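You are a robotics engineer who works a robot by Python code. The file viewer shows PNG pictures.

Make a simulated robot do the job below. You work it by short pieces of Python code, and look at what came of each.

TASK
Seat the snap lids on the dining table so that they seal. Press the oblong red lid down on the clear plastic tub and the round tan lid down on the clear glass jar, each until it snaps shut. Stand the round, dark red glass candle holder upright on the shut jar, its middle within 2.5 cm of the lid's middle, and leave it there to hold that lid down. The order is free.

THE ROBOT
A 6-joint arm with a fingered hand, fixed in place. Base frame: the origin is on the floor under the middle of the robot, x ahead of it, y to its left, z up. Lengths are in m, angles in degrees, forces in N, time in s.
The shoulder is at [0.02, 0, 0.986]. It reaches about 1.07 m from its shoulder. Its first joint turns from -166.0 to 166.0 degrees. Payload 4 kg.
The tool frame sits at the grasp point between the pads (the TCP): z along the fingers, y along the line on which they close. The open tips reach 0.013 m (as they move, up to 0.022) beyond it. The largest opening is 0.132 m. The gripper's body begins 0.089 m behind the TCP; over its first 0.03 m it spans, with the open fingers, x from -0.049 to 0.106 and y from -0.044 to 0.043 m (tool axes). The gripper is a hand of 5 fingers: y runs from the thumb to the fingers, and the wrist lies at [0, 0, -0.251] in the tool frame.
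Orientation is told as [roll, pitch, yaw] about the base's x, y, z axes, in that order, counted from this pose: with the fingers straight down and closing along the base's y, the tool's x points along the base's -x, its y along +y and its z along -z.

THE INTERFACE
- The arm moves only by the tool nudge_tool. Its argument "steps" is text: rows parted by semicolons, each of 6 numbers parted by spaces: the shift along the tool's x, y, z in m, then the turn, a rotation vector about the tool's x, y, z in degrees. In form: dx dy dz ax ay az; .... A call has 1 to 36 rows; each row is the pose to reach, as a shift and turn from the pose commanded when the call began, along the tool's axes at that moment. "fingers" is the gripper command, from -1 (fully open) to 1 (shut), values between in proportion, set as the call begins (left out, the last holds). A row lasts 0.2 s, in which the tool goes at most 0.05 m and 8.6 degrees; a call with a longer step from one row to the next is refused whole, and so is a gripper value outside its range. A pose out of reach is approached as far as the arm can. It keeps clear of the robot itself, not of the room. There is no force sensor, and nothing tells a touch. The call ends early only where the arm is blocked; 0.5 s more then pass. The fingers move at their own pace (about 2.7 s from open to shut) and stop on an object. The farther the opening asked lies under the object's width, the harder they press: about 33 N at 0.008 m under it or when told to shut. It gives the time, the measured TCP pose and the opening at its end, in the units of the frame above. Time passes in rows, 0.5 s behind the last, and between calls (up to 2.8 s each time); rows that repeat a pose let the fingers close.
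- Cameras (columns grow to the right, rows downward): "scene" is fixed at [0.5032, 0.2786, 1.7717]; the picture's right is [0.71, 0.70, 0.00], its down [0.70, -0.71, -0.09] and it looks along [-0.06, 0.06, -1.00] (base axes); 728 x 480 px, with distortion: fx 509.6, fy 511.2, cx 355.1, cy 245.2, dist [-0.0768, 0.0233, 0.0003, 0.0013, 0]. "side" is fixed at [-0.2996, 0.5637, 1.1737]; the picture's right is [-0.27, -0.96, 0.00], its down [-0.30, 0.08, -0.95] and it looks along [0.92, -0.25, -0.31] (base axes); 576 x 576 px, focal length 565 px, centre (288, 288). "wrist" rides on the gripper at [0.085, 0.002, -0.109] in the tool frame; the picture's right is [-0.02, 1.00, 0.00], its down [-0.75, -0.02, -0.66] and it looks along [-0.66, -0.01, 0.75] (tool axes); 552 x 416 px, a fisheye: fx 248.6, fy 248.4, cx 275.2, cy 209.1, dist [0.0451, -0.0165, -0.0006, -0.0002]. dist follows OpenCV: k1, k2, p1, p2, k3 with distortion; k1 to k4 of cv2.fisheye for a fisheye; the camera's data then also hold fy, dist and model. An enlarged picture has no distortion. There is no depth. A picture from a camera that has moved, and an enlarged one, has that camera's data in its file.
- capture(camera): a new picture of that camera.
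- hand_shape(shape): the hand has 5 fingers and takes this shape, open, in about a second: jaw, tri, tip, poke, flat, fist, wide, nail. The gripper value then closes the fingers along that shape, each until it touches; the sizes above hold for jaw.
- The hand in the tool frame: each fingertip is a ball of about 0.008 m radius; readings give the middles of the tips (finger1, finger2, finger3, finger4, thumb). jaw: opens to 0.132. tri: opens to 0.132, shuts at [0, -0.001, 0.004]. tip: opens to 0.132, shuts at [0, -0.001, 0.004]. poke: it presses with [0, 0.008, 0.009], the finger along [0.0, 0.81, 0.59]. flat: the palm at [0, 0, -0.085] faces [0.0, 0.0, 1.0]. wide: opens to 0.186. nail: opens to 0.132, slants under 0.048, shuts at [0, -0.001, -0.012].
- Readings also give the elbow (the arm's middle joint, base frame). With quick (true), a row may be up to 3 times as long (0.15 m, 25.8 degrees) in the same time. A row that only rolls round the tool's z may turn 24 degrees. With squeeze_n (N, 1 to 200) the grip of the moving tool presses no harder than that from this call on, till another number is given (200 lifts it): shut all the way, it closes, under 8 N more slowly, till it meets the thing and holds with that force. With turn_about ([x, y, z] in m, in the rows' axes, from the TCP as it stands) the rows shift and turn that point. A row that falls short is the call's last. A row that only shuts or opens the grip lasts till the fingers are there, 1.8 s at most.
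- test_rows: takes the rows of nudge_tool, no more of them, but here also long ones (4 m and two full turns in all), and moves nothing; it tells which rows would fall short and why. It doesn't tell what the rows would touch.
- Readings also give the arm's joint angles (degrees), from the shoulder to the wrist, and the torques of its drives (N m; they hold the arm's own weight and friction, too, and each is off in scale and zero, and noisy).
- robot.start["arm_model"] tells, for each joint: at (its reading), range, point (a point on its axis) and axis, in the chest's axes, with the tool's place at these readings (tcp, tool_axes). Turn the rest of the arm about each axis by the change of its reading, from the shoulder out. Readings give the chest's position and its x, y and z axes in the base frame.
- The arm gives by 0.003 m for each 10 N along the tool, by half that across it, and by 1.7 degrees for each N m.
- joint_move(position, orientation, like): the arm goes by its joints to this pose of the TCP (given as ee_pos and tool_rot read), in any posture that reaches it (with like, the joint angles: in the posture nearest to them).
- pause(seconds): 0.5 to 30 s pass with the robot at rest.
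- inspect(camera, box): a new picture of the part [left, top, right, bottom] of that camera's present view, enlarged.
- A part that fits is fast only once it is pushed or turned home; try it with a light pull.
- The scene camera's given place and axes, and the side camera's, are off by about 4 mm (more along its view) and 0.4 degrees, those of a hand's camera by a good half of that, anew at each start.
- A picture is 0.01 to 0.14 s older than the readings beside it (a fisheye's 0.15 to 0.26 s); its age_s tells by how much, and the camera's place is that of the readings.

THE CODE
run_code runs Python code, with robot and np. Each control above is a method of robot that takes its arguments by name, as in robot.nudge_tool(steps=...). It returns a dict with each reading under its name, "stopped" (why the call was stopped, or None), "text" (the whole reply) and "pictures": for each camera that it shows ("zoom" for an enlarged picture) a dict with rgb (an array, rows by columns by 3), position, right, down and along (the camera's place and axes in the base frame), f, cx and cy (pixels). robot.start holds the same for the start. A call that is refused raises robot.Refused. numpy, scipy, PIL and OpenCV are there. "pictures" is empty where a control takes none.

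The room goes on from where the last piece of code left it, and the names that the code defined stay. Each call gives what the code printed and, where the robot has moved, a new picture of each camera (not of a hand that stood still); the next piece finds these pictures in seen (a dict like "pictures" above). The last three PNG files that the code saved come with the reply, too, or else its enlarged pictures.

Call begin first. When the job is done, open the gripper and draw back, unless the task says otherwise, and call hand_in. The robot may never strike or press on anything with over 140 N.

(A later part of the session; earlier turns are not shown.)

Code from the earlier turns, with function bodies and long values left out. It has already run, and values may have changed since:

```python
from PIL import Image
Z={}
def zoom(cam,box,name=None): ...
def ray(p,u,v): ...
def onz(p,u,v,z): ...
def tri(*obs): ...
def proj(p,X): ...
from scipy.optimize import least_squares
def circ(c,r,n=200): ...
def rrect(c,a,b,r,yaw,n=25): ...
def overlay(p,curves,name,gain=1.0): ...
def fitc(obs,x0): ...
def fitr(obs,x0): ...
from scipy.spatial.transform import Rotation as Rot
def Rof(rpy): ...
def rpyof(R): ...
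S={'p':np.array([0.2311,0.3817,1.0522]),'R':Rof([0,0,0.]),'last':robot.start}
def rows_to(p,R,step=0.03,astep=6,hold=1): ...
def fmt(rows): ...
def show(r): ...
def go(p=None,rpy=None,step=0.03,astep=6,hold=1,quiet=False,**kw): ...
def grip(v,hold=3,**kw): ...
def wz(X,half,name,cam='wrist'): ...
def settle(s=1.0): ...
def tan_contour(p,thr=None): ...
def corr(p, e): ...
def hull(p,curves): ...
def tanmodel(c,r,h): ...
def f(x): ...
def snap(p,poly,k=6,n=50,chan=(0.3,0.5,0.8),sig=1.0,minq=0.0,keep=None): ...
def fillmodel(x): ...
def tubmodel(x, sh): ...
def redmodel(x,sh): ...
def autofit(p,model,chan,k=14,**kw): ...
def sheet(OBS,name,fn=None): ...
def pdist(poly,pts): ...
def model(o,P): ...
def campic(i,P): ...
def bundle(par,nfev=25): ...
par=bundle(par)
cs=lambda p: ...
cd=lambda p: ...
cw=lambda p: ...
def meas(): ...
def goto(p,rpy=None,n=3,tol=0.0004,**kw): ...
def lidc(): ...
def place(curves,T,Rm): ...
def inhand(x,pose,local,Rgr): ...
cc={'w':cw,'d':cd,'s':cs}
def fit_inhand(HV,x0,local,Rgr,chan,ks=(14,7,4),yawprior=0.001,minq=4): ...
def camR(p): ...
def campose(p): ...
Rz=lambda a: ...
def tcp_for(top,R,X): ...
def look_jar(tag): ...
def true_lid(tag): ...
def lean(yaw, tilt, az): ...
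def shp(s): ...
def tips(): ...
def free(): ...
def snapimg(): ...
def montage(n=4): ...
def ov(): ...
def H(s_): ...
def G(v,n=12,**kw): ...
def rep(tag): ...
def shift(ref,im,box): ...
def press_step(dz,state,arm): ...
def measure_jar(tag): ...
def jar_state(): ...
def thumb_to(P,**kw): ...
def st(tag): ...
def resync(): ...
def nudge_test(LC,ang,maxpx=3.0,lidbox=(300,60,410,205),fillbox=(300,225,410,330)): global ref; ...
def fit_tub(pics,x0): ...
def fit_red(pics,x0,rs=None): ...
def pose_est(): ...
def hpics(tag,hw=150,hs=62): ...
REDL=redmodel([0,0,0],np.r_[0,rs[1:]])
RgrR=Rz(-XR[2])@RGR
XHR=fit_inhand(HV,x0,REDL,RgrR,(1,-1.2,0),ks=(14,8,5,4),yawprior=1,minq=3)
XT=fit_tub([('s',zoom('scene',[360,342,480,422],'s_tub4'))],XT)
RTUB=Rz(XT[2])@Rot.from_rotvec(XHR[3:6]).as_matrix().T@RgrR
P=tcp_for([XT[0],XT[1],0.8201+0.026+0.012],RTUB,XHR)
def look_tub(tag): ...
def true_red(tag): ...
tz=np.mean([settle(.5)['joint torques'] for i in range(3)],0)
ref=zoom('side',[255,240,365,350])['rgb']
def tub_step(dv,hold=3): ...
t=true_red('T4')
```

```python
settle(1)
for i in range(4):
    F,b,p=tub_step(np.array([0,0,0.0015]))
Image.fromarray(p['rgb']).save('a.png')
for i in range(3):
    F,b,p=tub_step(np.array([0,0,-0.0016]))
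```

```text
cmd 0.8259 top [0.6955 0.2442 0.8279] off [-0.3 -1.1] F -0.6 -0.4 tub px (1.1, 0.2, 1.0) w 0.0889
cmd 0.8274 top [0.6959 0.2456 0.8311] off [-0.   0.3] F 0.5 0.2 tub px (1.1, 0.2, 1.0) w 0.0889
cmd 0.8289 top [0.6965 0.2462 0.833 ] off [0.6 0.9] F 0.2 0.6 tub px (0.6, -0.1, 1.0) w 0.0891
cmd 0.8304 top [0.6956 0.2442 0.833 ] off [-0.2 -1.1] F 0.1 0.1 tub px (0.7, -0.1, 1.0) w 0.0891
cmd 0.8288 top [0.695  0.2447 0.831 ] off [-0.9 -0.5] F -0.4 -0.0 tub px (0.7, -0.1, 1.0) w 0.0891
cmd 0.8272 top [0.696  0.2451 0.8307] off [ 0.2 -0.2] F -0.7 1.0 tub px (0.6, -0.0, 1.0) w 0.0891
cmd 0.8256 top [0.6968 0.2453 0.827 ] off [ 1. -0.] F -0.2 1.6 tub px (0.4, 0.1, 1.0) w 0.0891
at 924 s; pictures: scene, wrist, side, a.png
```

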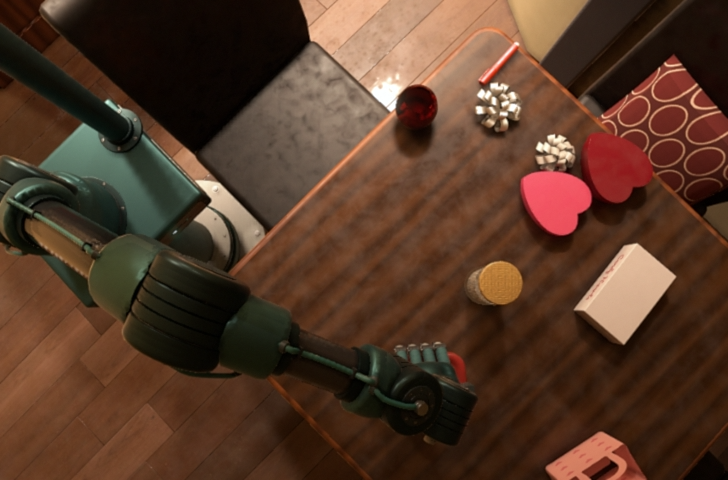

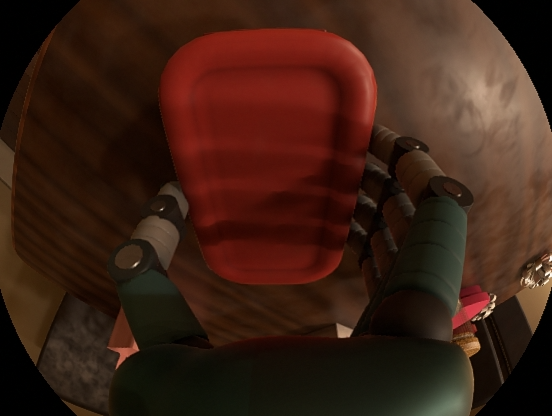

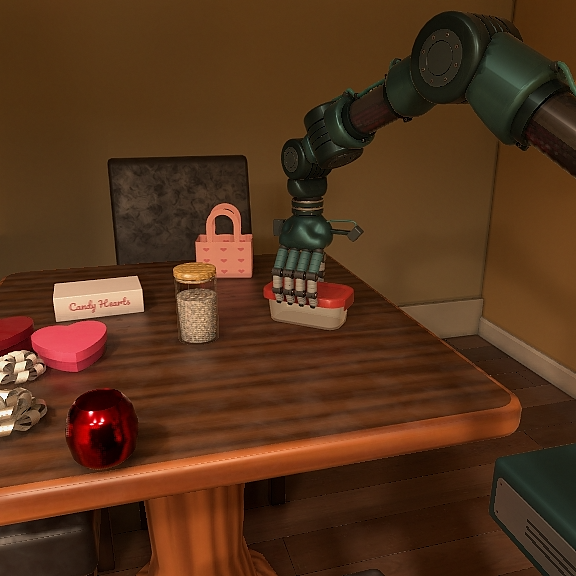

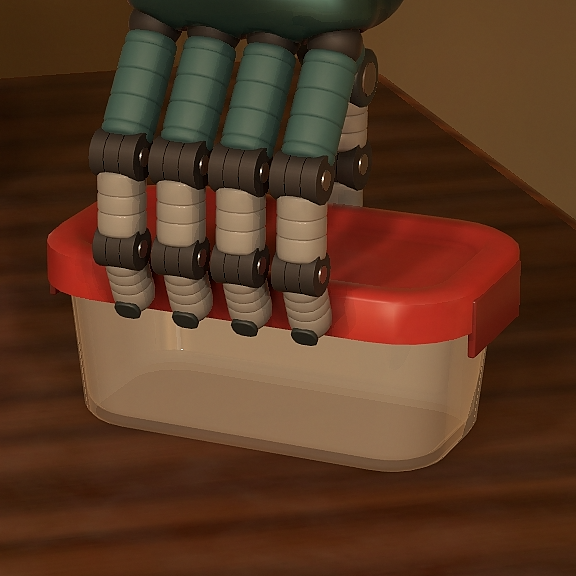

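```python
grip(-0.7,hold=6);grip(-0.95,hold=3,squeeze_n=200)
go(S['p']+[0,0,0.05],step=0.01)
go([0.52,0.33,0.95],step=0.03);settle()
def measure_tub(tag):
    pd_=zoom('side',[255,250,365,360],tag+'d');ps=zoom('scene',[360,342,480,422],tag+'s')
    x=np.r_[XT[:2],0.827,0,0,np.radians(XT[2])]
    lid=lambda x:place(REDL,x[:3],Rot.from_rotvec([x[3],x[4],0]).as_matrix()@Rot.from_euler('z',x[5]).as_matrix())
    pics=[cd(pd_),cs(ps)]
    for k in(12,6,3):
        Hs=lambda x:[hull(p,lid(x)) for p in pics]
        pts=[snap(p,h,k,120,chan=(1,-1.4,0),minq=8) for p,h in zip(pics,Hs(x))]
        x=least_squares(lambda x:np.concatenate([pdist(h,q) for h,q in zip(Hs(x),pts)]),x,loss='cauchy',x_scale=[.001]*3+[.01]*3).x
    print(tag,'lid',x[:3].round(5),'tilt',np.degrees(x[3:5]).round(2),'yaw',np.degrees(x[5]).round(2),'tub base px',shift(ref0,zoom('side',[255,240,365,350])['rgb'],(70,370,490,480)))
    return x
ref0=ref
xr_=measure_tub('N1')
```

```text
grip -0.7 w 0.1125 [[0.0344, 0.0635, 0.0061], [0.0121, 0.0642, 0.0069], [-0.0122, 0.0638, 0.0045], [-0.0351, 0.0646, 0.0069], [-0.0001, -0.0664, 0.0035]] None
grip -0.95 w 0.1278 [[0.0349, 0.072, 0.0045], [0.0121, 0.0723, 0.0054], [-0.0123, 0.0717, 0.0055], [-0.0343, 0.0725, 0.0051], [-0.0001, -0.0758, 0.0036]] None
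t 929.5 pos [0.6934, 0.2457, 0.8763] rot [-0.8, 0.3, 49.4] w 0.1279 err [ 2.1 -0.9  0.7] stop None
t 931.4 pos [0.5222, 0.3291, 0.9478] rot [-0.8, 0.3, 49.4] w 0.1279 err [ 2.2 -0.9 -2.2] stop None
N1 lid [0.6957 0.2455 0.8271] tilt [ 0.07 -0.01] yaw 49.5 tub base px (0.4, 0.1, 1.0)
at 932 s; pictures: scene, wrist, side, N1d.png, N1s.png
```

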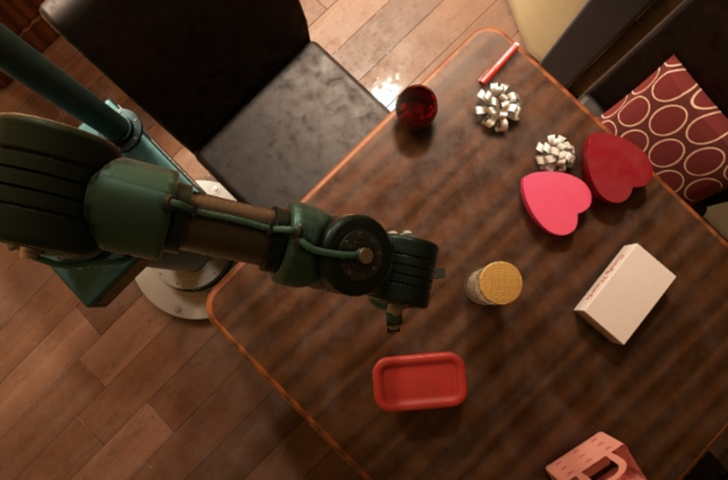

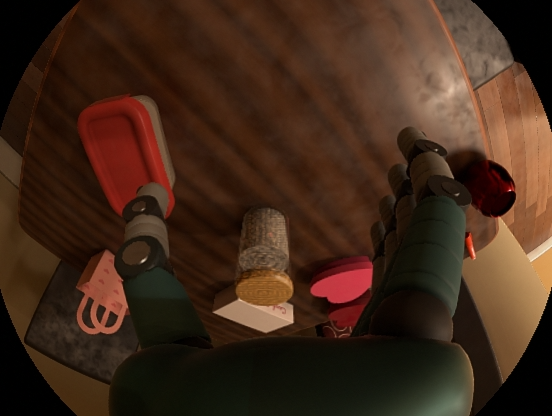

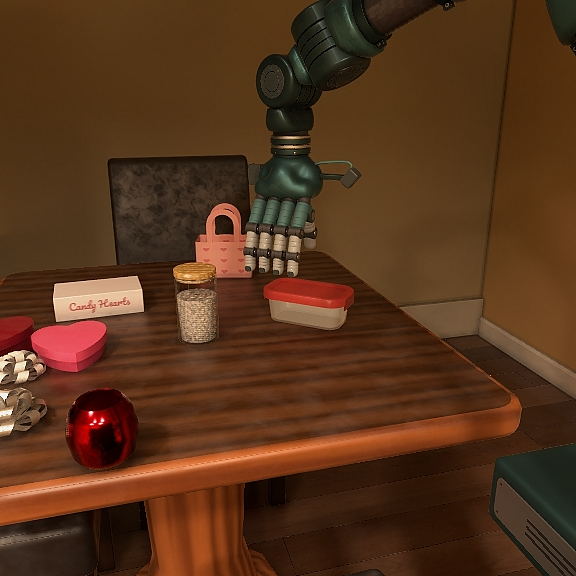

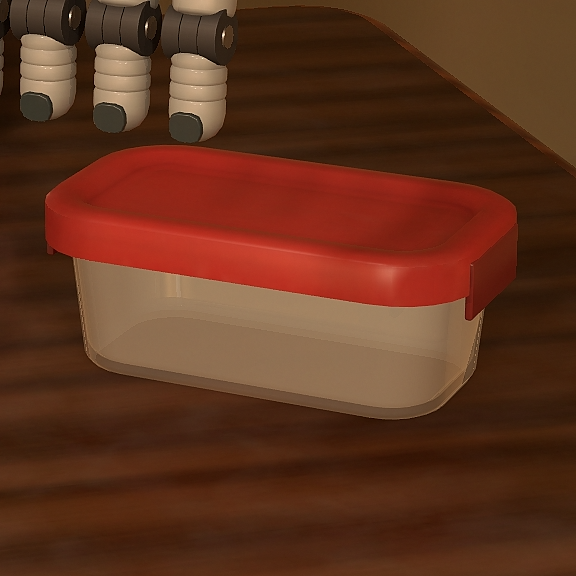

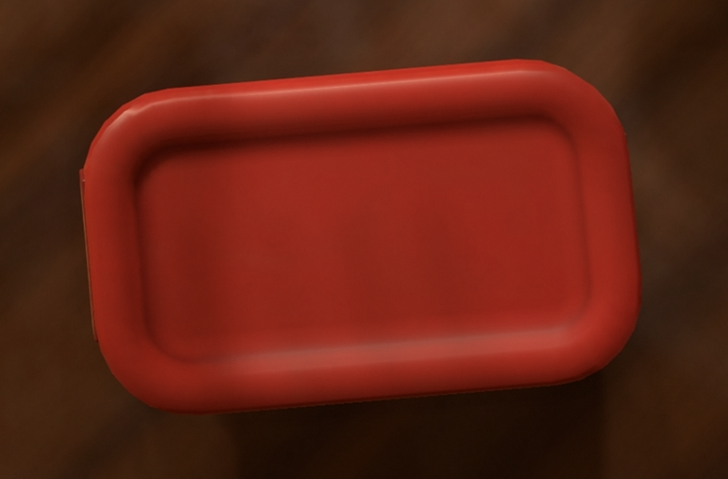

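```python
grip(0.52,hold=3)
RB=Rof([0,0,49.4])
TP=np.array([xr_[0]-0.001,xr_[1],0])-0.004*RB[:,1]
go(TP+[0,0,0.87],RB,step=0.03)
go(TP+[0,0,0.846],RB,step=0.008);settle()
tz=np.mean([settle(.5)['joint torques'] for i in range(3)],0)
ref=zoom('side',[255,240,365,350])['rgb']
def tub_press(dz,hold=2,step=0.001):
    r=go(S['p']+[0,0,-dz],step=step,quiet=True,hold=hold)
    p=zoom('side',[255,240,365,350])
    F=(r['joint torques'][1]-tz[1])/.72;F2=(r['joint torques'][3]-tz[3])/.34
    f=np.array(r['fingertips'])
    print('cmd %.4f meas'%S['p'][2],r['ee_pos'],'F %.1f %.1f'%(F,F2),'lid R',shift(ref,p['rgb'],(400,300,535,385))[:2],'lid L',shift(ref,p['rgb'],(35,260,130,330))[:2],'tub',shift(ref,p['rgb'],(70,385,490,480))[:2],'f2',f[1,1:],'th',f[4,1:])
    return (F+F2)/2,p
for i in range(14):
    F,p=tub_press(0.002)
    if F>14:break
Image.fromarray(p['rgb']).save('a.png')
```

```text
grip 0.52 w 0.0313 [[0.035, 0.0224, 0.0046], [0.012, 0.0223, 0.0052], [-0.0115, 0.0235, 0.0046], [-0.0357, 0.0237, 0.0044], [0.001, -0.0256, 0.003]] None
t 937.3 pos [0.6998, 0.2457, 0.8714] rot [0.1, 0.1, 49.4] w 0.0318 err [2.  2.8 1.4] stop None
t 938.5 pos [0.6975, 0.2435, 0.8451] rot [0.0, 0.0, 49.4] w 0.0318 err [-0.3  0.6 -0.9] stop None
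cmd 0.8440 meas [0.7003, 0.2417, 0.8441] F -0.7 0.1 lid R (0.0, 0.0) lid L (-0.0, 0.0) tub (0.0, 0.0) f2 [0.0223 0.0052] th [-0.0257  0.0035]
cmd 0.8420 meas [0.6995, 0.2428, 0.8398] F -0.6 0.4 lid R (0.0, 0.0) lid L (-0.0, 0.0) tub (0.0, -0.0) f2 [0.0223 0.0052] th [-0.0257  0.0035]
cmd 0.8400 meas [0.6996, 0.2447, 0.8393] F -0.7 0.5 lid R (0.0, 0.0) lid L (0.0, 0.0) tub (0.0, 0.0) f2 [0.0223 0.0052] th [-0.0257  0.0035]
cmd 0.8380 meas [0.7003, 0.2434, 0.8371] F 0.1 2.0 lid R (0.0, 0.0) lid L (0.1, -0.0) tub (0.0, 0.0) f2 [0.0223 0.0052] th [-0.0257  0.0035]
cmd 0.8360 meas [0.7009, 0.2426, 0.8374] F 3.7 4.9 lid R (1.4, 0.1) lid L (1.5, -0.4) tub (0.6, 0.0) f2 [0.0223 0.0052] th [-0.0257  0.0035]
cmd 0.8340 meas [0.7006, 0.2427, 0.8376] F 9.2 9.1 lid R (1.7, -0.0) lid L (1.7, -0.1) tub (0.7, 0.1) f2 [0.024  0.0044] th [-0.0257  0.0035]
cmd 0.8320 meas [0.7007, 0.243, 0.8374] F 12.8 11.1 lid R (1.3, -0.5) lid L (1.0, -0.8) tub (0.3, -0.1) f2 [0.024  0.0044] th [-0.0257  0.0035]
cmd 0.8300 meas [0.6985, 0.2427, 0.8374] F 17.6 19.3 lid R (1.0, -0.5) lid L (0.6, -0.6) tub (0.0, -0.0) f2 [0.0227 0.0052] th [-0.0257  0.0035]
at 950 s; pictures: scene, wrist, side, a.png
```

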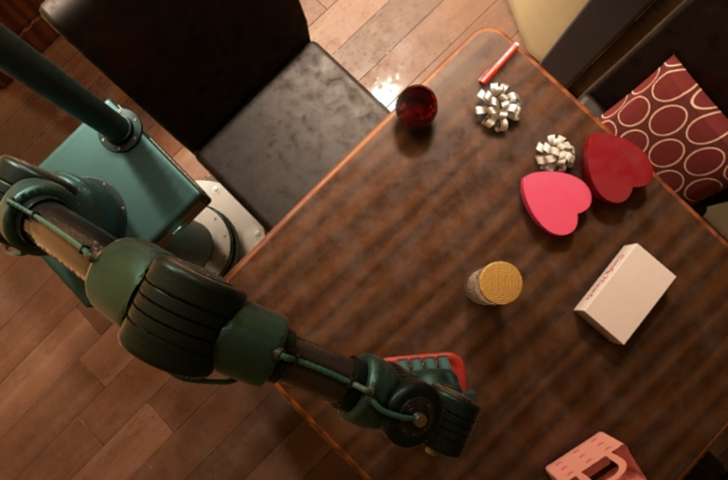

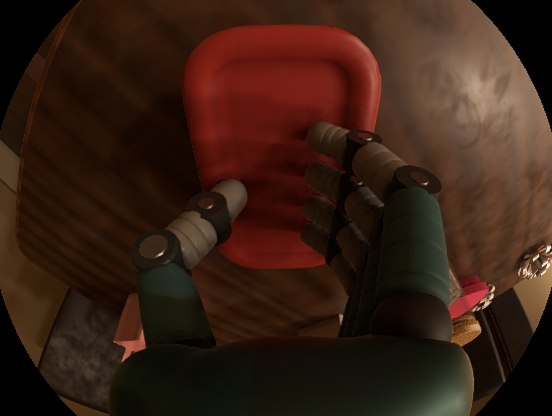

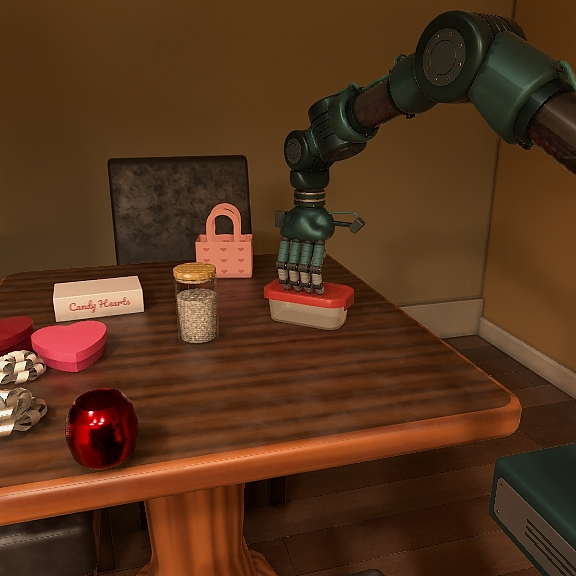

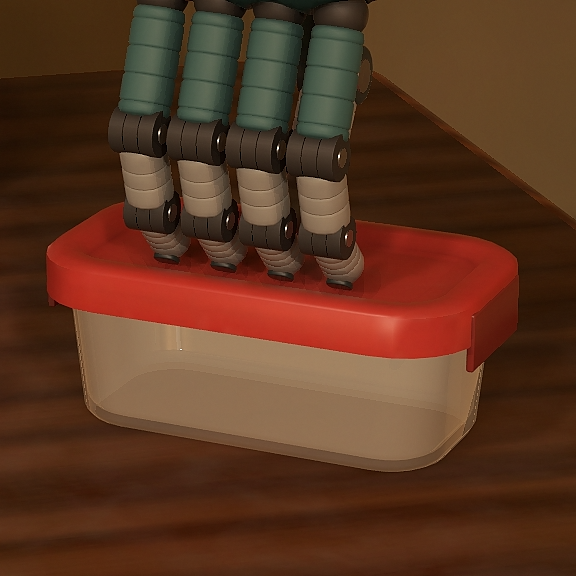

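```python
def lift_test(n=4,dz=0.0015,z=0.8245):
    global ref
    go([S['p'][0],S['p'][1],0.86],step=0.01,quiet=True)
    grip(-0.95,hold=3,squeeze_n=200)
    P=np.array([xr_[0],xr_[1],z])+0.0032*RB[:,1]-np.array([0.0018,0.0003,0])
    go(P+[0,0,0.02],RB,step=0.01,quiet=True);go(P,RB,step=0.005);settle(.5)
    ref=zoom('side',[255,240,365,350])['rgb']
    grip(-0.65,hold=3,squeeze_n=8);grip(0.0,hold=8,squeeze_n=8)
    tub_press(0)
    for i in range(n): F,p=tub_press(-dz,hold=3)
    Image.fromarray(p['rgb']).save('a.png')
def put_back(n=4,dz=0.0015):
    for i in range(n): F,p=tub_press(dz,hold=3)
    grip(-0.7,hold=6);grip(-0.95,hold=3,squeeze_n=200);F,p=tub_press(0)
    go(S['p']+[0,0,0.04],step=0.01)
lift_test()
```

```text
grip -0.95 w 0.1286 [[0.0348, 0.0734, 0.006], [0.0115, 0.0721, 0.0048], [-0.0116, 0.0718, 0.005], [-0.035, 0.0722, 0.0048], [0.0003, -0.0751, 0.0034]] None
t 955.9 pos [0.6935, 0.2474, 0.8237] rot [0.0, 0.0, 49.5] w 0.1286 err [ 2.   0.1 -0.8] stop None
grip -0.65 w 0.1077 [[0.035, 0.0621, 0.0043], [0.012, 0.0618, 0.0055], [-0.0126, 0.0614, 0.0047], [-0.0344, 0.0635, 0.0053], [-0.0003, -0.0648, 0.0018]] None
grip 0.0 w 0.0883 [[0.0355, 0.0514, 0.0051], [0.0121, 0.0496, 0.0049], [-0.0115, 0.0509, 0.0047], [-0.0346, 0.0497, 0.0048], [-0.0001, -0.0611, 0.0033]] None
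cmd 0.8245 meas [0.6934, 0.2474, 0.824] F 0.1 0.7 lid R (0.4, -0.3) lid L (2.2, -0.8) tub (0.8, -0.6) f2 [0.0496 0.0049] th [-0.0611  0.0033]
cmd 0.8260 meas [0.6937, 0.2479, 0.8248] F -1.1 -1.0 lid R (0.7, -2.0) lid L (2.5, -2.2) tub (0.7, -1.3) f2 [0.0496 0.0049] th [-0.0611  0.0033]
cmd 0.8275 meas [0.6927, 0.2484, 0.8267] F -0.9 -0.7 lid R (0.7, -5.7) lid L (2.0, -6.0) tub (0.6, -4.9) f2 [0.0496 0.0049] th [-0.0611  0.0033]
cmd 0.8290 meas [0.6935, 0.2486, 0.8281] F -1.5 -0.0 lid R (-1.8, -7.6) lid L (-0.4, -7.9) tub (-1.8, -6.9) f2 [0.0496 0.0049] th [-0.0611  0.0033]
cmd 0.8305 meas [0.6934, 0.2489, 0.8302] F -1.4 -0.9 lid R (-0.5, -14.5) lid L (0.4, -15.0) tub (-0.7, -13.5) f2 [0.0496 0.0049] th [-0.0611  0.0033]
at 966 s; pictures: scene, wrist, side, a.png
```

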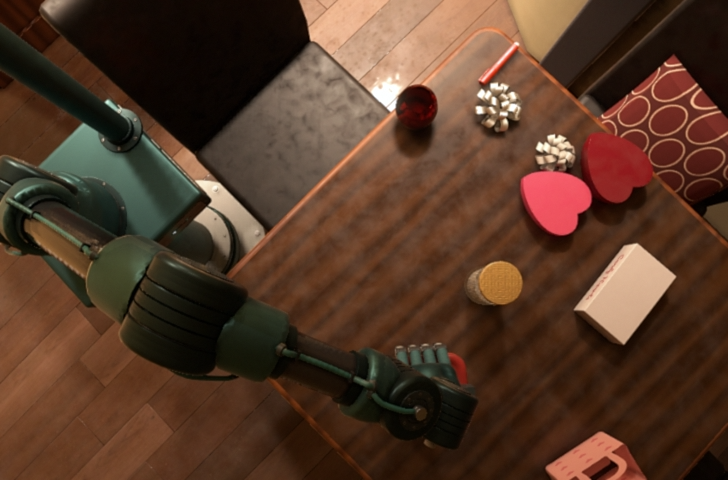

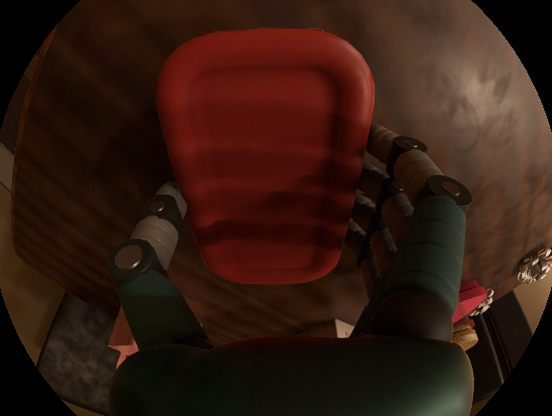

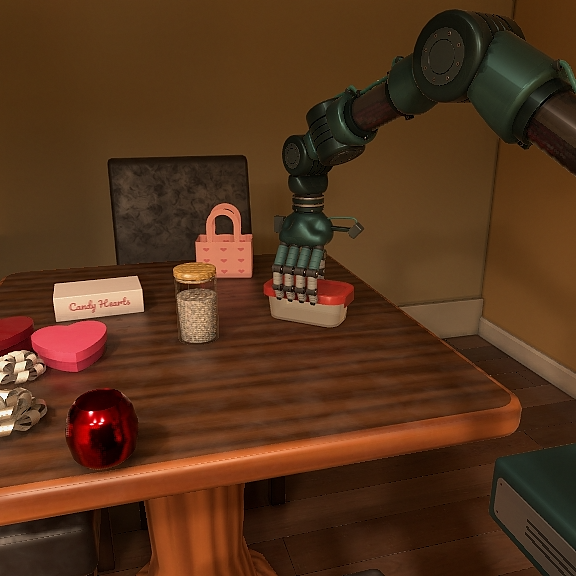

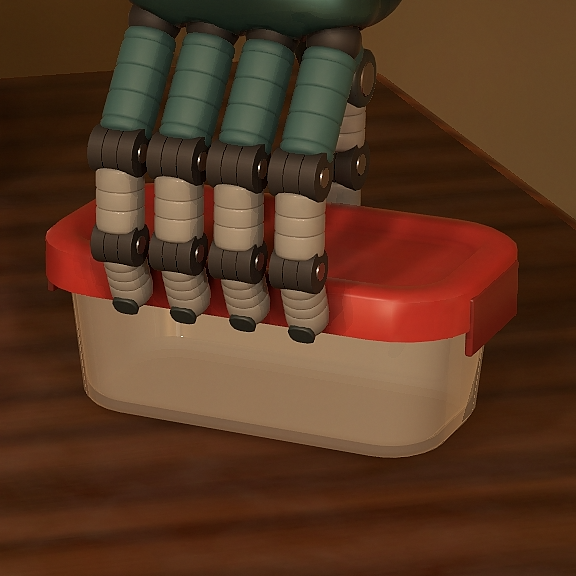

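```python
mv=(par['tub0'][:2]-XT[:2]);mv=mv/np.linalg.norm(mv)*0.025
go(S['p']+[0,0,0.003],step=0.001,quiet=True)
go(S['p']+np.r_[mv,0],step=0.003)
for i in range(10):
    r=go(S['p']+[0,0,-0.0013],step=0.001,quiet=True,hold=3)
    F=((r['joint torques'][1]-tz[1])/.72+(r['joint torques'][3]-tz[3])/.34)/2;print(S['p'][2].round(4),r['ee_pos'],round(F,1))
    if F>1.0:break
grip(-0.7,hold=6);grip(-0.95,hold=3,squeeze_n=200)
go(S['p']+[0,0,0.05],step=0.01)
go([0.50,0.36,0.97],step=0.03);settle()
XT=XT+np.r_[mv,0]
def measure_tub(tag):
    pd_=zoom('side',[245,250,355,360],tag+'d');ps=zoom('scene',[368,331,488,411],tag+'s')
    x=np.r_[XT[:2],0.827,0,0,np.radians(XT[2])]
    lid=lambda x:place(REDL,x[:3],Rot.from_rotvec([x[3],x[4],0]).as_matrix()@Rot.from_euler('z',x[5]).as_matrix())
    pics=[cd(pd_),cs(ps)]
    for k in(14,6,3):
        Hs=lambda x:[hull(p,lid(x)) for p in pics]
        pts=[snap(p,h,k,120,chan=(1,-1.4,0),minq=8) for p,h in zip(pics,Hs(x))]
        x=least_squares(lambda x:np.concatenate([pdist(h,q) for h,q in zip(Hs(x),pts)]),x,loss='cauchy',x_scale=[.001]*3+[.01]*3).x
    print(tag,'lid',x[:3].round(5),'tilt',np.degrees(x[3:5]).round(2),'yaw',np.degrees(x[5]).round(2))
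    return x
xr_=measure_tub('N2')
```

```text
t 969.5 pos [0.6892, 0.2731, 0.8333] rot [0.0, 0.0, 49.5] w 0.0883 err [ 2.   1.2 -0.2] stop None
0.8322 [0.6894, 0.272, 0.8309] -1.4
0.8309 [0.6883, 0.2725, 0.8291] -1.6
0.8296 [0.6895, 0.272, 0.8292] -1.1
0.8283 [0.6893, 0.2725, 0.8262] -1.4
0.827 [0.6878, 0.2727, 0.8254] -1.2
0.8257 [0.6879, 0.2723, 0.8247] -0.5
0.8244 [0.688, 0.2723, 0.8242] 1.5
grip -0.7 w 0.1118 [[0.0343, 0.0634, 0.0053], [0.0122, 0.0644, 0.0045], [-0.0116, 0.0627, 0.0063], [-0.0356, 0.064, 0.0055], [0.0001, -0.067, 0.0024]] None
grip -0.95 w 0.1289 [[0.0351, 0.0719, 0.0049], [0.0115, 0.0723, 0.0049], [-0.0115, 0.0717, 0.0057], [-0.0351, 0.0733, 0.006], [0.0002, -0.0746, 0.0028]] None
t 982.6 pos [0.6882, 0.2716, 0.8741] rot [0.0, 0.0, 49.5] w 0.129 err [ 1.  -0.3 -0.3] stop None
t 984.7 pos [0.5005, 0.3614, 0.9708] rot [-0.1, 0.0, 49.5] w 0.129 err [0.5 1.4 0.8] stop None
N2 lid [0.6926 0.269  0.8278] tilt [ 0.06 -0.01] yaw 49.29
at 986 s; pictures: scene, wrist, side, N2d.png, N2s.png
```

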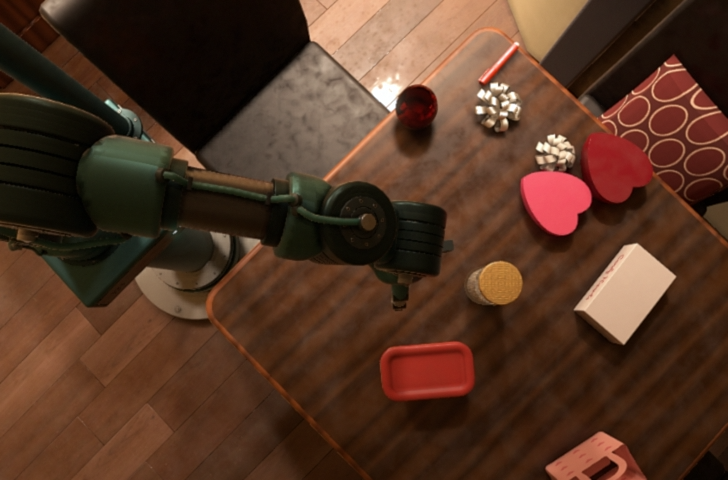

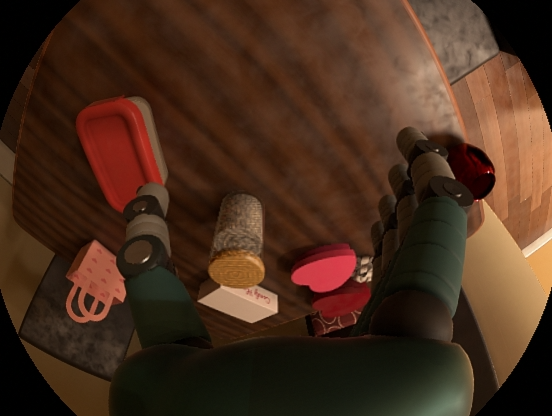

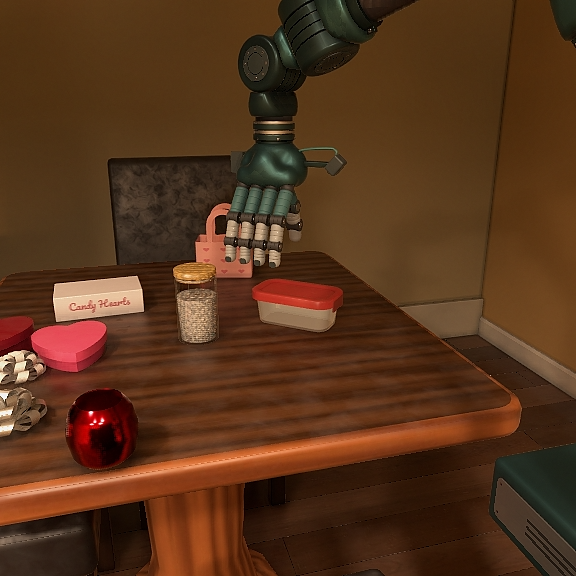

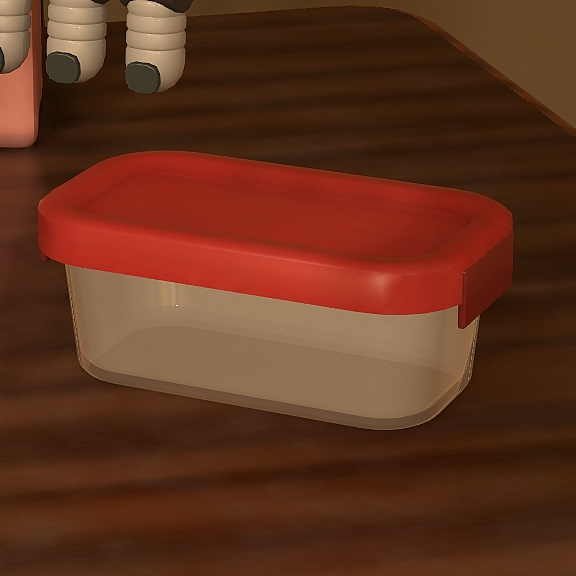

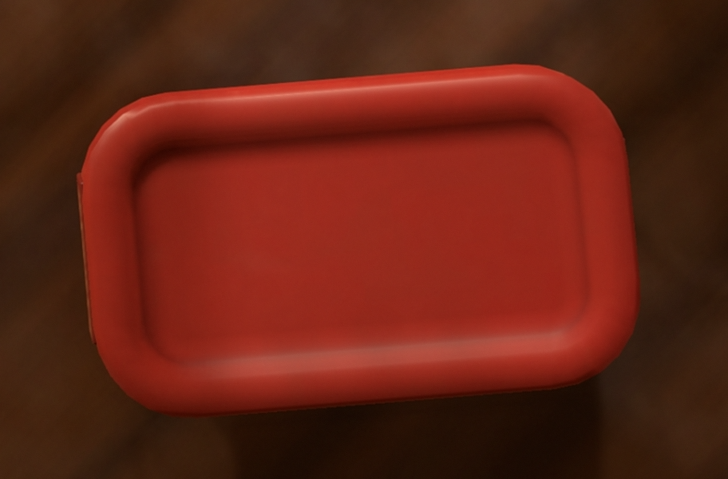

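```python
grip(0.52,hold=3)
TP=np.array([xr_[0]-0.0015,xr_[1],0])-0.004*RB[:,1]
go(TP+[0,0,0.87],RB,step=0.03)
go(TP+[0,0,0.842],RB,step=0.008);settle()
tz=np.mean([settle(.5)['joint torques'] for i in range(3)],0)
BOX=[245,240,355,350]
ref=zoom('side',BOX)['rgb']
def tub_press(dz,hold=2,step=0.001):
    r=go(S['p']+[0,0,-dz],step=step,quiet=True,hold=hold)
    p=zoom('side',BOX)
    F=(r['joint torques'][1]-tz[1])/.725;F2=(r['joint torques'][3]-tz[3])/.345
    f=np.array(r['fingertips'])
    print('cmd %.4f meas'%S['p'][2],r['ee_pos'],'F %.1f %.1f'%(F,F2),'lid R',shift(ref,p['rgb'],(400,300,535,395))[:2],'lid L',shift(ref,p['rgb'],(27,260,120,335))[:2],'tub',shift(ref,p['rgb'],(60,395,480,495))[:2],'f2',f[1,1:],'th',f[4,1:])
    return (F+F2)/2,p
for i in range(12):
    F,p=tub_press(0.003)
    if F>38:break
settle(1.5);tub_press(0)
tub_press(S['p'][2]-0.850,step=0.01)
go(S['p']+[0,0,0.03],step=0.01)
go([0.50,0.36,0.97],step=0.03);settle()
xr_=measure_tub('N3')
```

```text
grip 0.52 w 0.0316 [[0.035, 0.0223, 0.0048], [0.0117, 0.0229, 0.0048], [-0.0113, 0.0244, 0.0056], [-0.0352, 0.0232, 0.0048], [0.0005, -0.0253, 0.0025]] None
t 990.8 pos [0.6961, 0.2659, 0.8663] rot [0.1, 0.1, 49.5] w 0.0323 err [ 2.  -0.5 -3.7] stop None
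t 992.1 pos [0.6963, 0.2667, 0.8395] rot [0.0, 0.0, 49.5] w 0.0323 err [ 2.2  0.3 -2.5] stop None
cmd 0.8390 meas [0.6959, 0.2666, 0.8381] F 0.9 0.9 lid R (-0.0, 0.0) lid L (-0.0, 0.0) tub (-0.0, 0.0) f2 [0.0229 0.0048] th [-0.0259  0.0035]
cmd 0.8360 meas [0.6969, 0.2666, 0.8385] F 4.4 2.3 lid R (-0.1, -0.0) lid L (0.1, -0.0) tub (-0.1, -0.0) f2 [0.0241 0.0055] th [-0.0259  0.0035]
cmd 0.8330 meas [0.6971, 0.2668, 0.8386] F 11.5 9.5 lid R (-0.4, -0.3) lid L (-0.4, 0.2) tub (-0.4, -0.1) f2 [0.0232 0.0053] th [-0.0259  0.0035]
cmd 0.8300 meas [0.6957, 0.2676, 0.8373] F 16.9 14.7 lid R (-0.8, -0.1) lid L (-0.5, 0.2) tub (-0.7, -0.1) f2 [0.0237 0.0051] th [-0.0259  0.0035]
cmd 0.8270 meas [0.6953, 0.2679, 0.8372] F 23.3 24.6 lid R (-1.0, -0.1) lid L (-1.0, 0.2) tub (-1.0, -0.1) f2 [0.0231 0.0051] th [-0.0259  0.0035]
cmd 0.8240 meas [0.6955, 0.2679, 0.8373] F 29.5 26.0 lid R (-1.3, -0.1) lid L (-1.2, 0.2) tub (-1.3, -0.1) f2 [0.0249 0.0051] th [-0.0259  0.0035]
cmd 0.8210 meas [0.696, 0.2678, 0.837] F 33.9 31.7 lid R (-1.6, 0.2) lid L (-1.3, 0.0) tub (-1.6, -0.2) f2 [0.0249 0.0051] th [-0.0259  0.0035]
cmd 0.8180 meas [0.696, 0.2679, 0.8372] F 40.7 38.7 lid R (-1.7, 0.2) lid L (-1.3, -0.0) tub (-1.7, -0.3) f2 [0.0249 0.0051] th [-0.0259  0.0035]
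cmd 0.8180 meas [0.696, 0.2679, 0.837] F 39.6 38.5 lid R (-1.1, -0.5) lid L (-0.8, -0.4) tub (-1.3, -0.6) f2 [0.0244 0.0054] th [-0.0259  0.0035]
cmd 0.8500 meas [0.6969, 0.2665, 0.8491] F 0.7 -0.7 lid R (0.4, -0.6) lid L (0.6, -0.3) tub (0.2, -0.7) f2 [0.0233 0.0048] th [-0.0245  0.0029]
t 1012.0 pos [0.697, 0.2681, 0.8792] rot [0.0, 0.0, 49.4] w 0.0318 err [ 2.9  1.7 -0.8] stop None
t 1014.0 pos [0.5014, 0.3581, 0.9711] rot [-0.1, 0.0, 49.4] w 0.0318 err [ 1.4 -1.9  1.1] stop None
N3 lid [0.6932 0.2687 0.8278] tilt [0.06 0.  ] yaw 49.41
at 1015 s; pictures: scene, wrist, side, N3d.png, N3s.png
```

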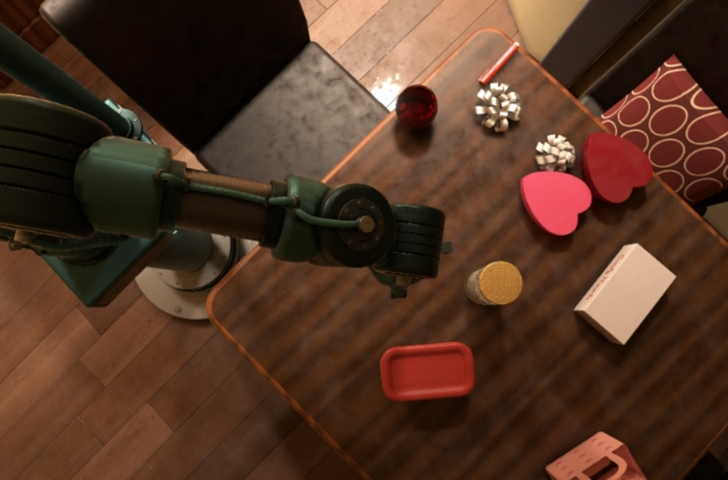

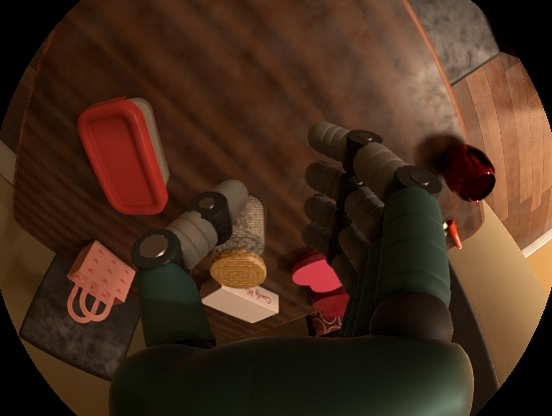

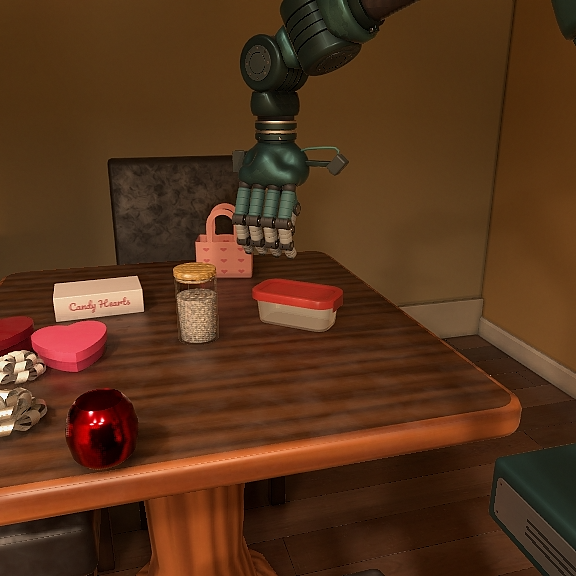

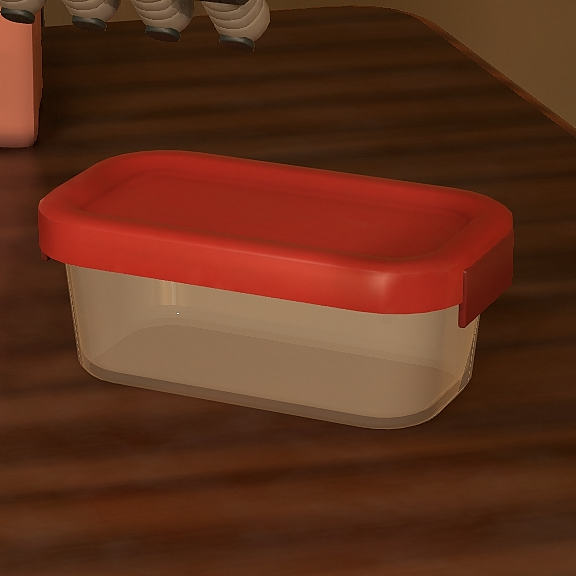

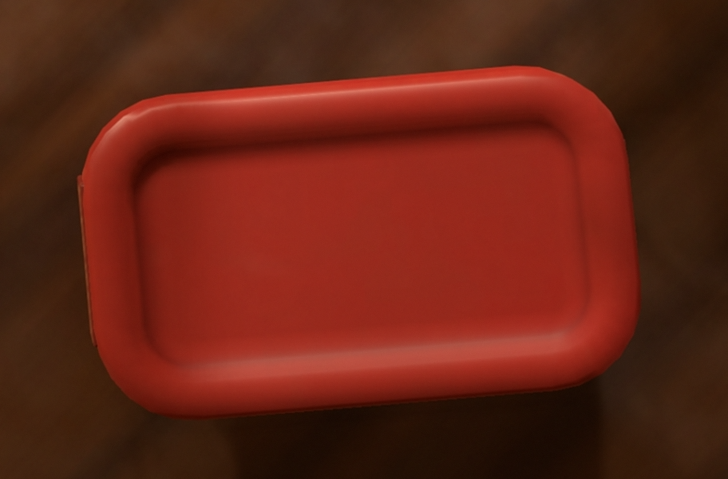

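```python
H('tri');grip(-0.55,hold=3)
go([0.53,0.37,0.98],[0,-10,10]);settle()
xj=measure_jar('M9');LC=xj[:2].copy()
RT=Rof([0,-6,20])@Rot.from_euler('x',-1.2,degrees=True).as_matrix()
PT_=np.r_[LC,0.8960]+0.001*RT[:,1]
go(PT_+[-0.02,-0.015,0.03],RT,step=0.02)
go(PT_+[-0.0015,0,0.012],RT,step=0.006);settle(.5);pe,Re=pose_est();print(pe,PT_)
go(S['p']+np.r_[0.7*(PT_-pe)[:2],(PT_-pe)[2]],step=0.004);settle(.5);pe,Re=pose_est();print(pe,PT_)
ref=zoom('side',[150,250,246,346])['rgb']
tz=np.mean([settle(.5)['joint torques'] for i in range(4)],0)
def st(tag):
    p=zoom('side',[150,250,246,346]);r=S['last']
    a,b,c=shift(ref,p['rgb'],(270,50,360,215)),shift(ref,p['rgb'],(140,225,410,330)),shift(ref,p['rgb'],(160,470,415,550))
    print(tag,'cmd',S['p'].round(4),'meas',r['ee_pos'],'t1',r['joint torques'][0],'Fz %.1f %.1f'%((r['joint torques'][1]-tz[1])/.798,(r['joint torques'][3]-tz[3])/.37),'w',r['width'],'lid',a[:2],'fill',b[:2],'base',c[:2])
    return p,a,b
grip(-0.25,hold=3,squeeze_n=8)
grip(0.3,hold=8,squeeze_n=8);settle(0.5)
p,a,b=st('gripped');Image.fromarray(p['rgb']).save('a.png')
for i in range(14):
    go(S['p']+[0,0,0.0005],step=0.001,quiet=True,hold=3);p,a,b=st('pull')
    if a[1]<-8:break
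Image.fromarray(p['rgb']).save('b.png')
```

```text
grip -0.55 w 0.1024 [[0.0351, 0.1009, -0.0105], [0.0118, 0.0591, 0.0044], [-0.0121, 0.0593, 0.0058], [-0.0355, 0.1021, -0.0121], [0.0003, -0.0609, 0.0037]] None
t 1020.0 pos [0.5303, 0.3697, 0.9799] rot [-0.3, -10.1, 10.1] w 0.1031 err [ 0.3 -0.3 -0.1] stop None
M9 lid [0.6644 0.4665 0.8945] tilt [-0.03 -0.46] jar [0.6658 0.4653] lid-jar mm [-1.43  1.19] [73, 76, 77, 24]
t 1023.2 pos [0.645, 0.452, 0.925] rot [1.0, -6.0, 20.3] w 0.1031 err [ 1.  -0.4 -1. ] stop None
t 1024.6 pos [0.6631, 0.4682, 0.9074] rot [1.0, -6.0, 20.2] w 0.1031 err [ 0.6  0.8 -0.6] stop None
[0.6635 0.4683 0.9072] [0.664  0.4674 0.896 ]
t 1026.1 pos [0.6645, 0.4684, 0.8954] rot [1.0, -6.0, 20.2] w 0.1031 err [ 1.6  1.7 -1.5] stop None
[0.6647 0.4678 0.8953] [0.664  0.4674 0.896 ]
grip -0.25 w 0.0819 [[0.0351, 0.1009, -0.0105], [0.0117, 0.0488, 0.0051], [-0.0119, 0.049, 0.0054], [-0.0345, 0.1027, -0.0117], [0.0001, -0.0521, 0.0029]] None
grip 0.3 w 0.0674 [[0.0345, 0.0832, 0.0039], [0.0123, 0.0407, 0.0047], [-0.012, 0.0395, 0.0049], [-0.0352, 0.0836, 0.0013], [-0.0005, -0.0466, 0.0026]] None
gripped cmd [0.6629 0.4667 0.8969] meas [0.6645, 0.4686, 0.8957] t1 0.64 Fz -0.5 -0.6 w 0.0674 lid (0.2, 0.1) fill (0.9, -0.0) base (0.9, -0.3)
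pull cmd [0.6629 0.4667 0.8974] meas [0.6651, 0.4669, 0.8983] t1 0.0 Fz -0.1 -0.2 w 0.0674 lid (0.5, -3.8) fill (0.9, -0.1) base (0.9, -0.3)
pull cmd [0.6629 0.4667 0.8979] meas [0.6638, 0.4672, 0.8979] t1 -0.36 Fz -0.1 -0.1 w 0.0673 lid (-0.0, -6.4) fill (0.9, -0.1) base (0.9, -0.2)
pull cmd [0.6629 0.4667 0.8984] meas [0.6638, 0.4672, 0.8979] t1 -0.44 Fz -0.1 -0.0 w 0.0673 lid (0.0, -6.3) fill (0.9, -0.1) base (0.9, -0.2)
pull cmd [0.6629 0.4667 0.8989] meas [0.6637, 0.4683, 0.8988] t1 0.03 Fz -0.3 -0.1 w 0.0673 lid (0.1, -8.9) fill (0.9, -0.1) base (0.9, -0.2)
at 1038 s; pictures: scene, wrist, side, M9s.png, a.png, b.png
```

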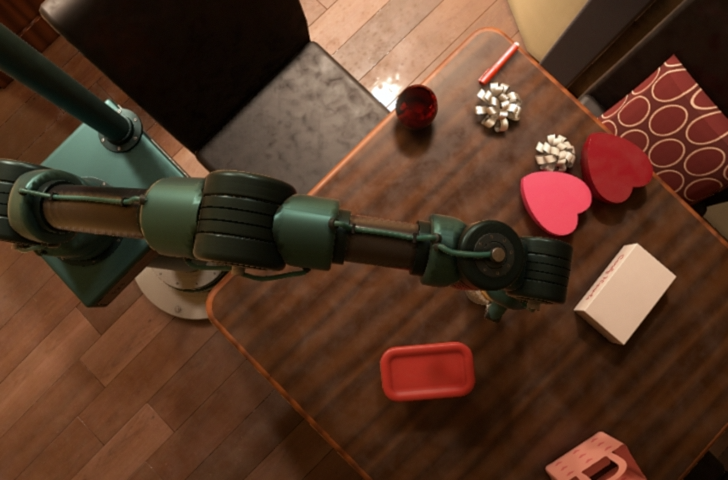

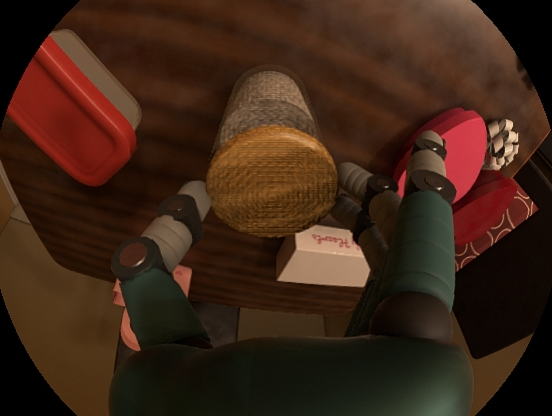

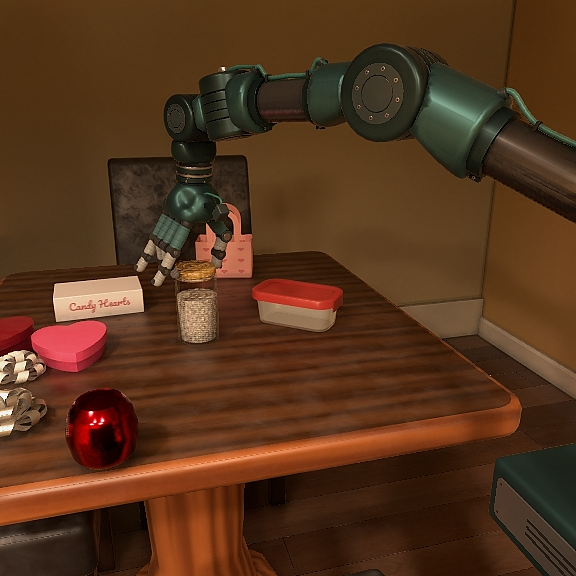

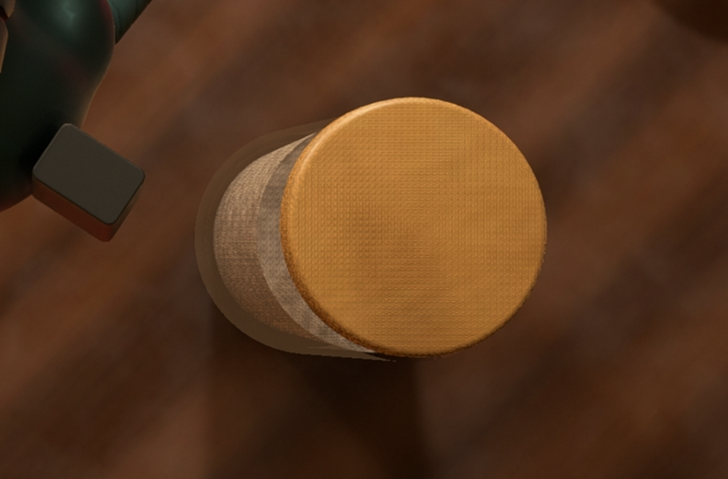

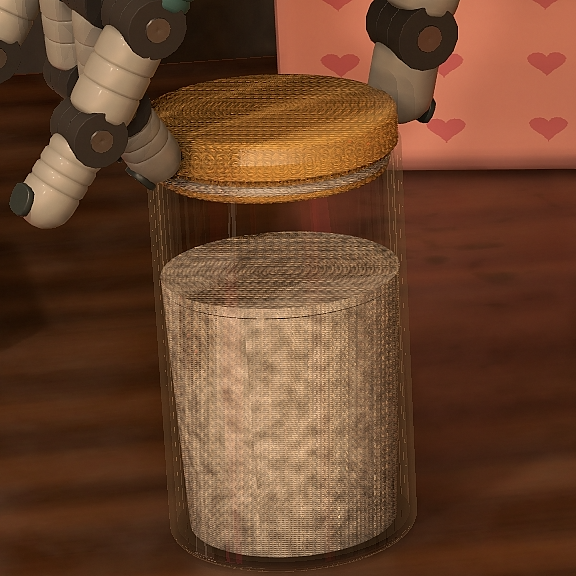

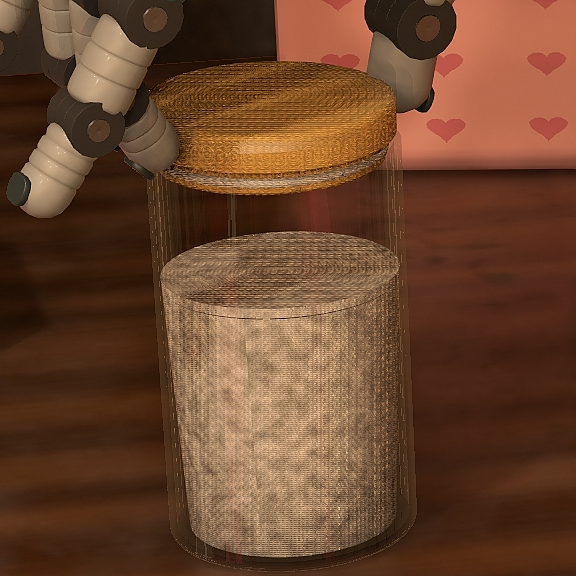

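```python
go(S['p']+[0.0012,-0.0018,0],step=0.001,quiet=True,hold=3);p,a,b=st('shifted')
go(S['p']+[0,0,-0.0018],step=0.001,quiet=True,hold=3);p,a,b=st('down')
grip(-0.25,hold=6);grip(-0.8,hold=3,squeeze_n=200);p,a,b=st('open')
go(S['p']+[-0.006,-0.004,0.028],Rof([0,-9,20]),step=0.008)
go([0.53,0.37,0.98],[0,-10,10]);settle()
xj=measure_jar('M10')
```

```text
shifted cmd [0.6641 0.4649 0.8989] meas [0.6664, 0.4653, 0.8984] t1 0.21 Fz 0.0 -0.2 w 0.0673 lid (0.4, -10.2) fill (0.9, -0.1) base (0.9, -0.2)
down cmd [0.6641 0.4649 0.8971] meas [0.6666, 0.4658, 0.8972] t1 0.19 Fz -0.5 0.0 w 0.0673 lid (1.0, -2.8) fill (0.9, -0.1) base (0.9, -0.2)
grip -0.25 w 0.0822 [[0.0346, 0.0991, -0.0084], [0.0127, 0.0495, 0.0047], [-0.0121, 0.0496, 0.0054], [-0.0356, 0.1011, -0.0114], [0.0001, -0.0509, 0.0032]] None
grip -0.8 w 0.1192 [[0.0346, 0.0991, -0.0084], [0.0117, 0.0669, 0.0058], [-0.0123, 0.0676, 0.0052], [-0.0356, 0.1011, -0.0114], [-0.0002, -0.0705, 0.0034]] None
open cmd [0.6641 0.4649 0.8971] meas [0.6666, 0.4657, 0.8973] t1 0.12 Fz 0.1 -0.2 w 0.1192 lid (0.5, -1.1) fill (0.7, -0.3) base (0.9, -0.2)
t 1046.3 pos [0.6603, 0.4633, 0.9234] rot [-0.1, -8.9, 20.2] w 0.1192 err [ 2.2  2.4 -1.7] stop None
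t 1047.9 pos [0.5301, 0.3715, 0.9801] rot [0.1, -9.9, 10.1] w 0.1192 err [0.1 1.5 0.1] stop None
M10 lid [0.6656 0.4638 0.8945] tilt [-0.12 -0.51] jar [0.6659 0.465 ] lid-jar mm [-0.25 -1.17] [72, 78, 78, 21]
at 1049 s; pictures: scene, wrist, side, M10d.png, M10s.png
```

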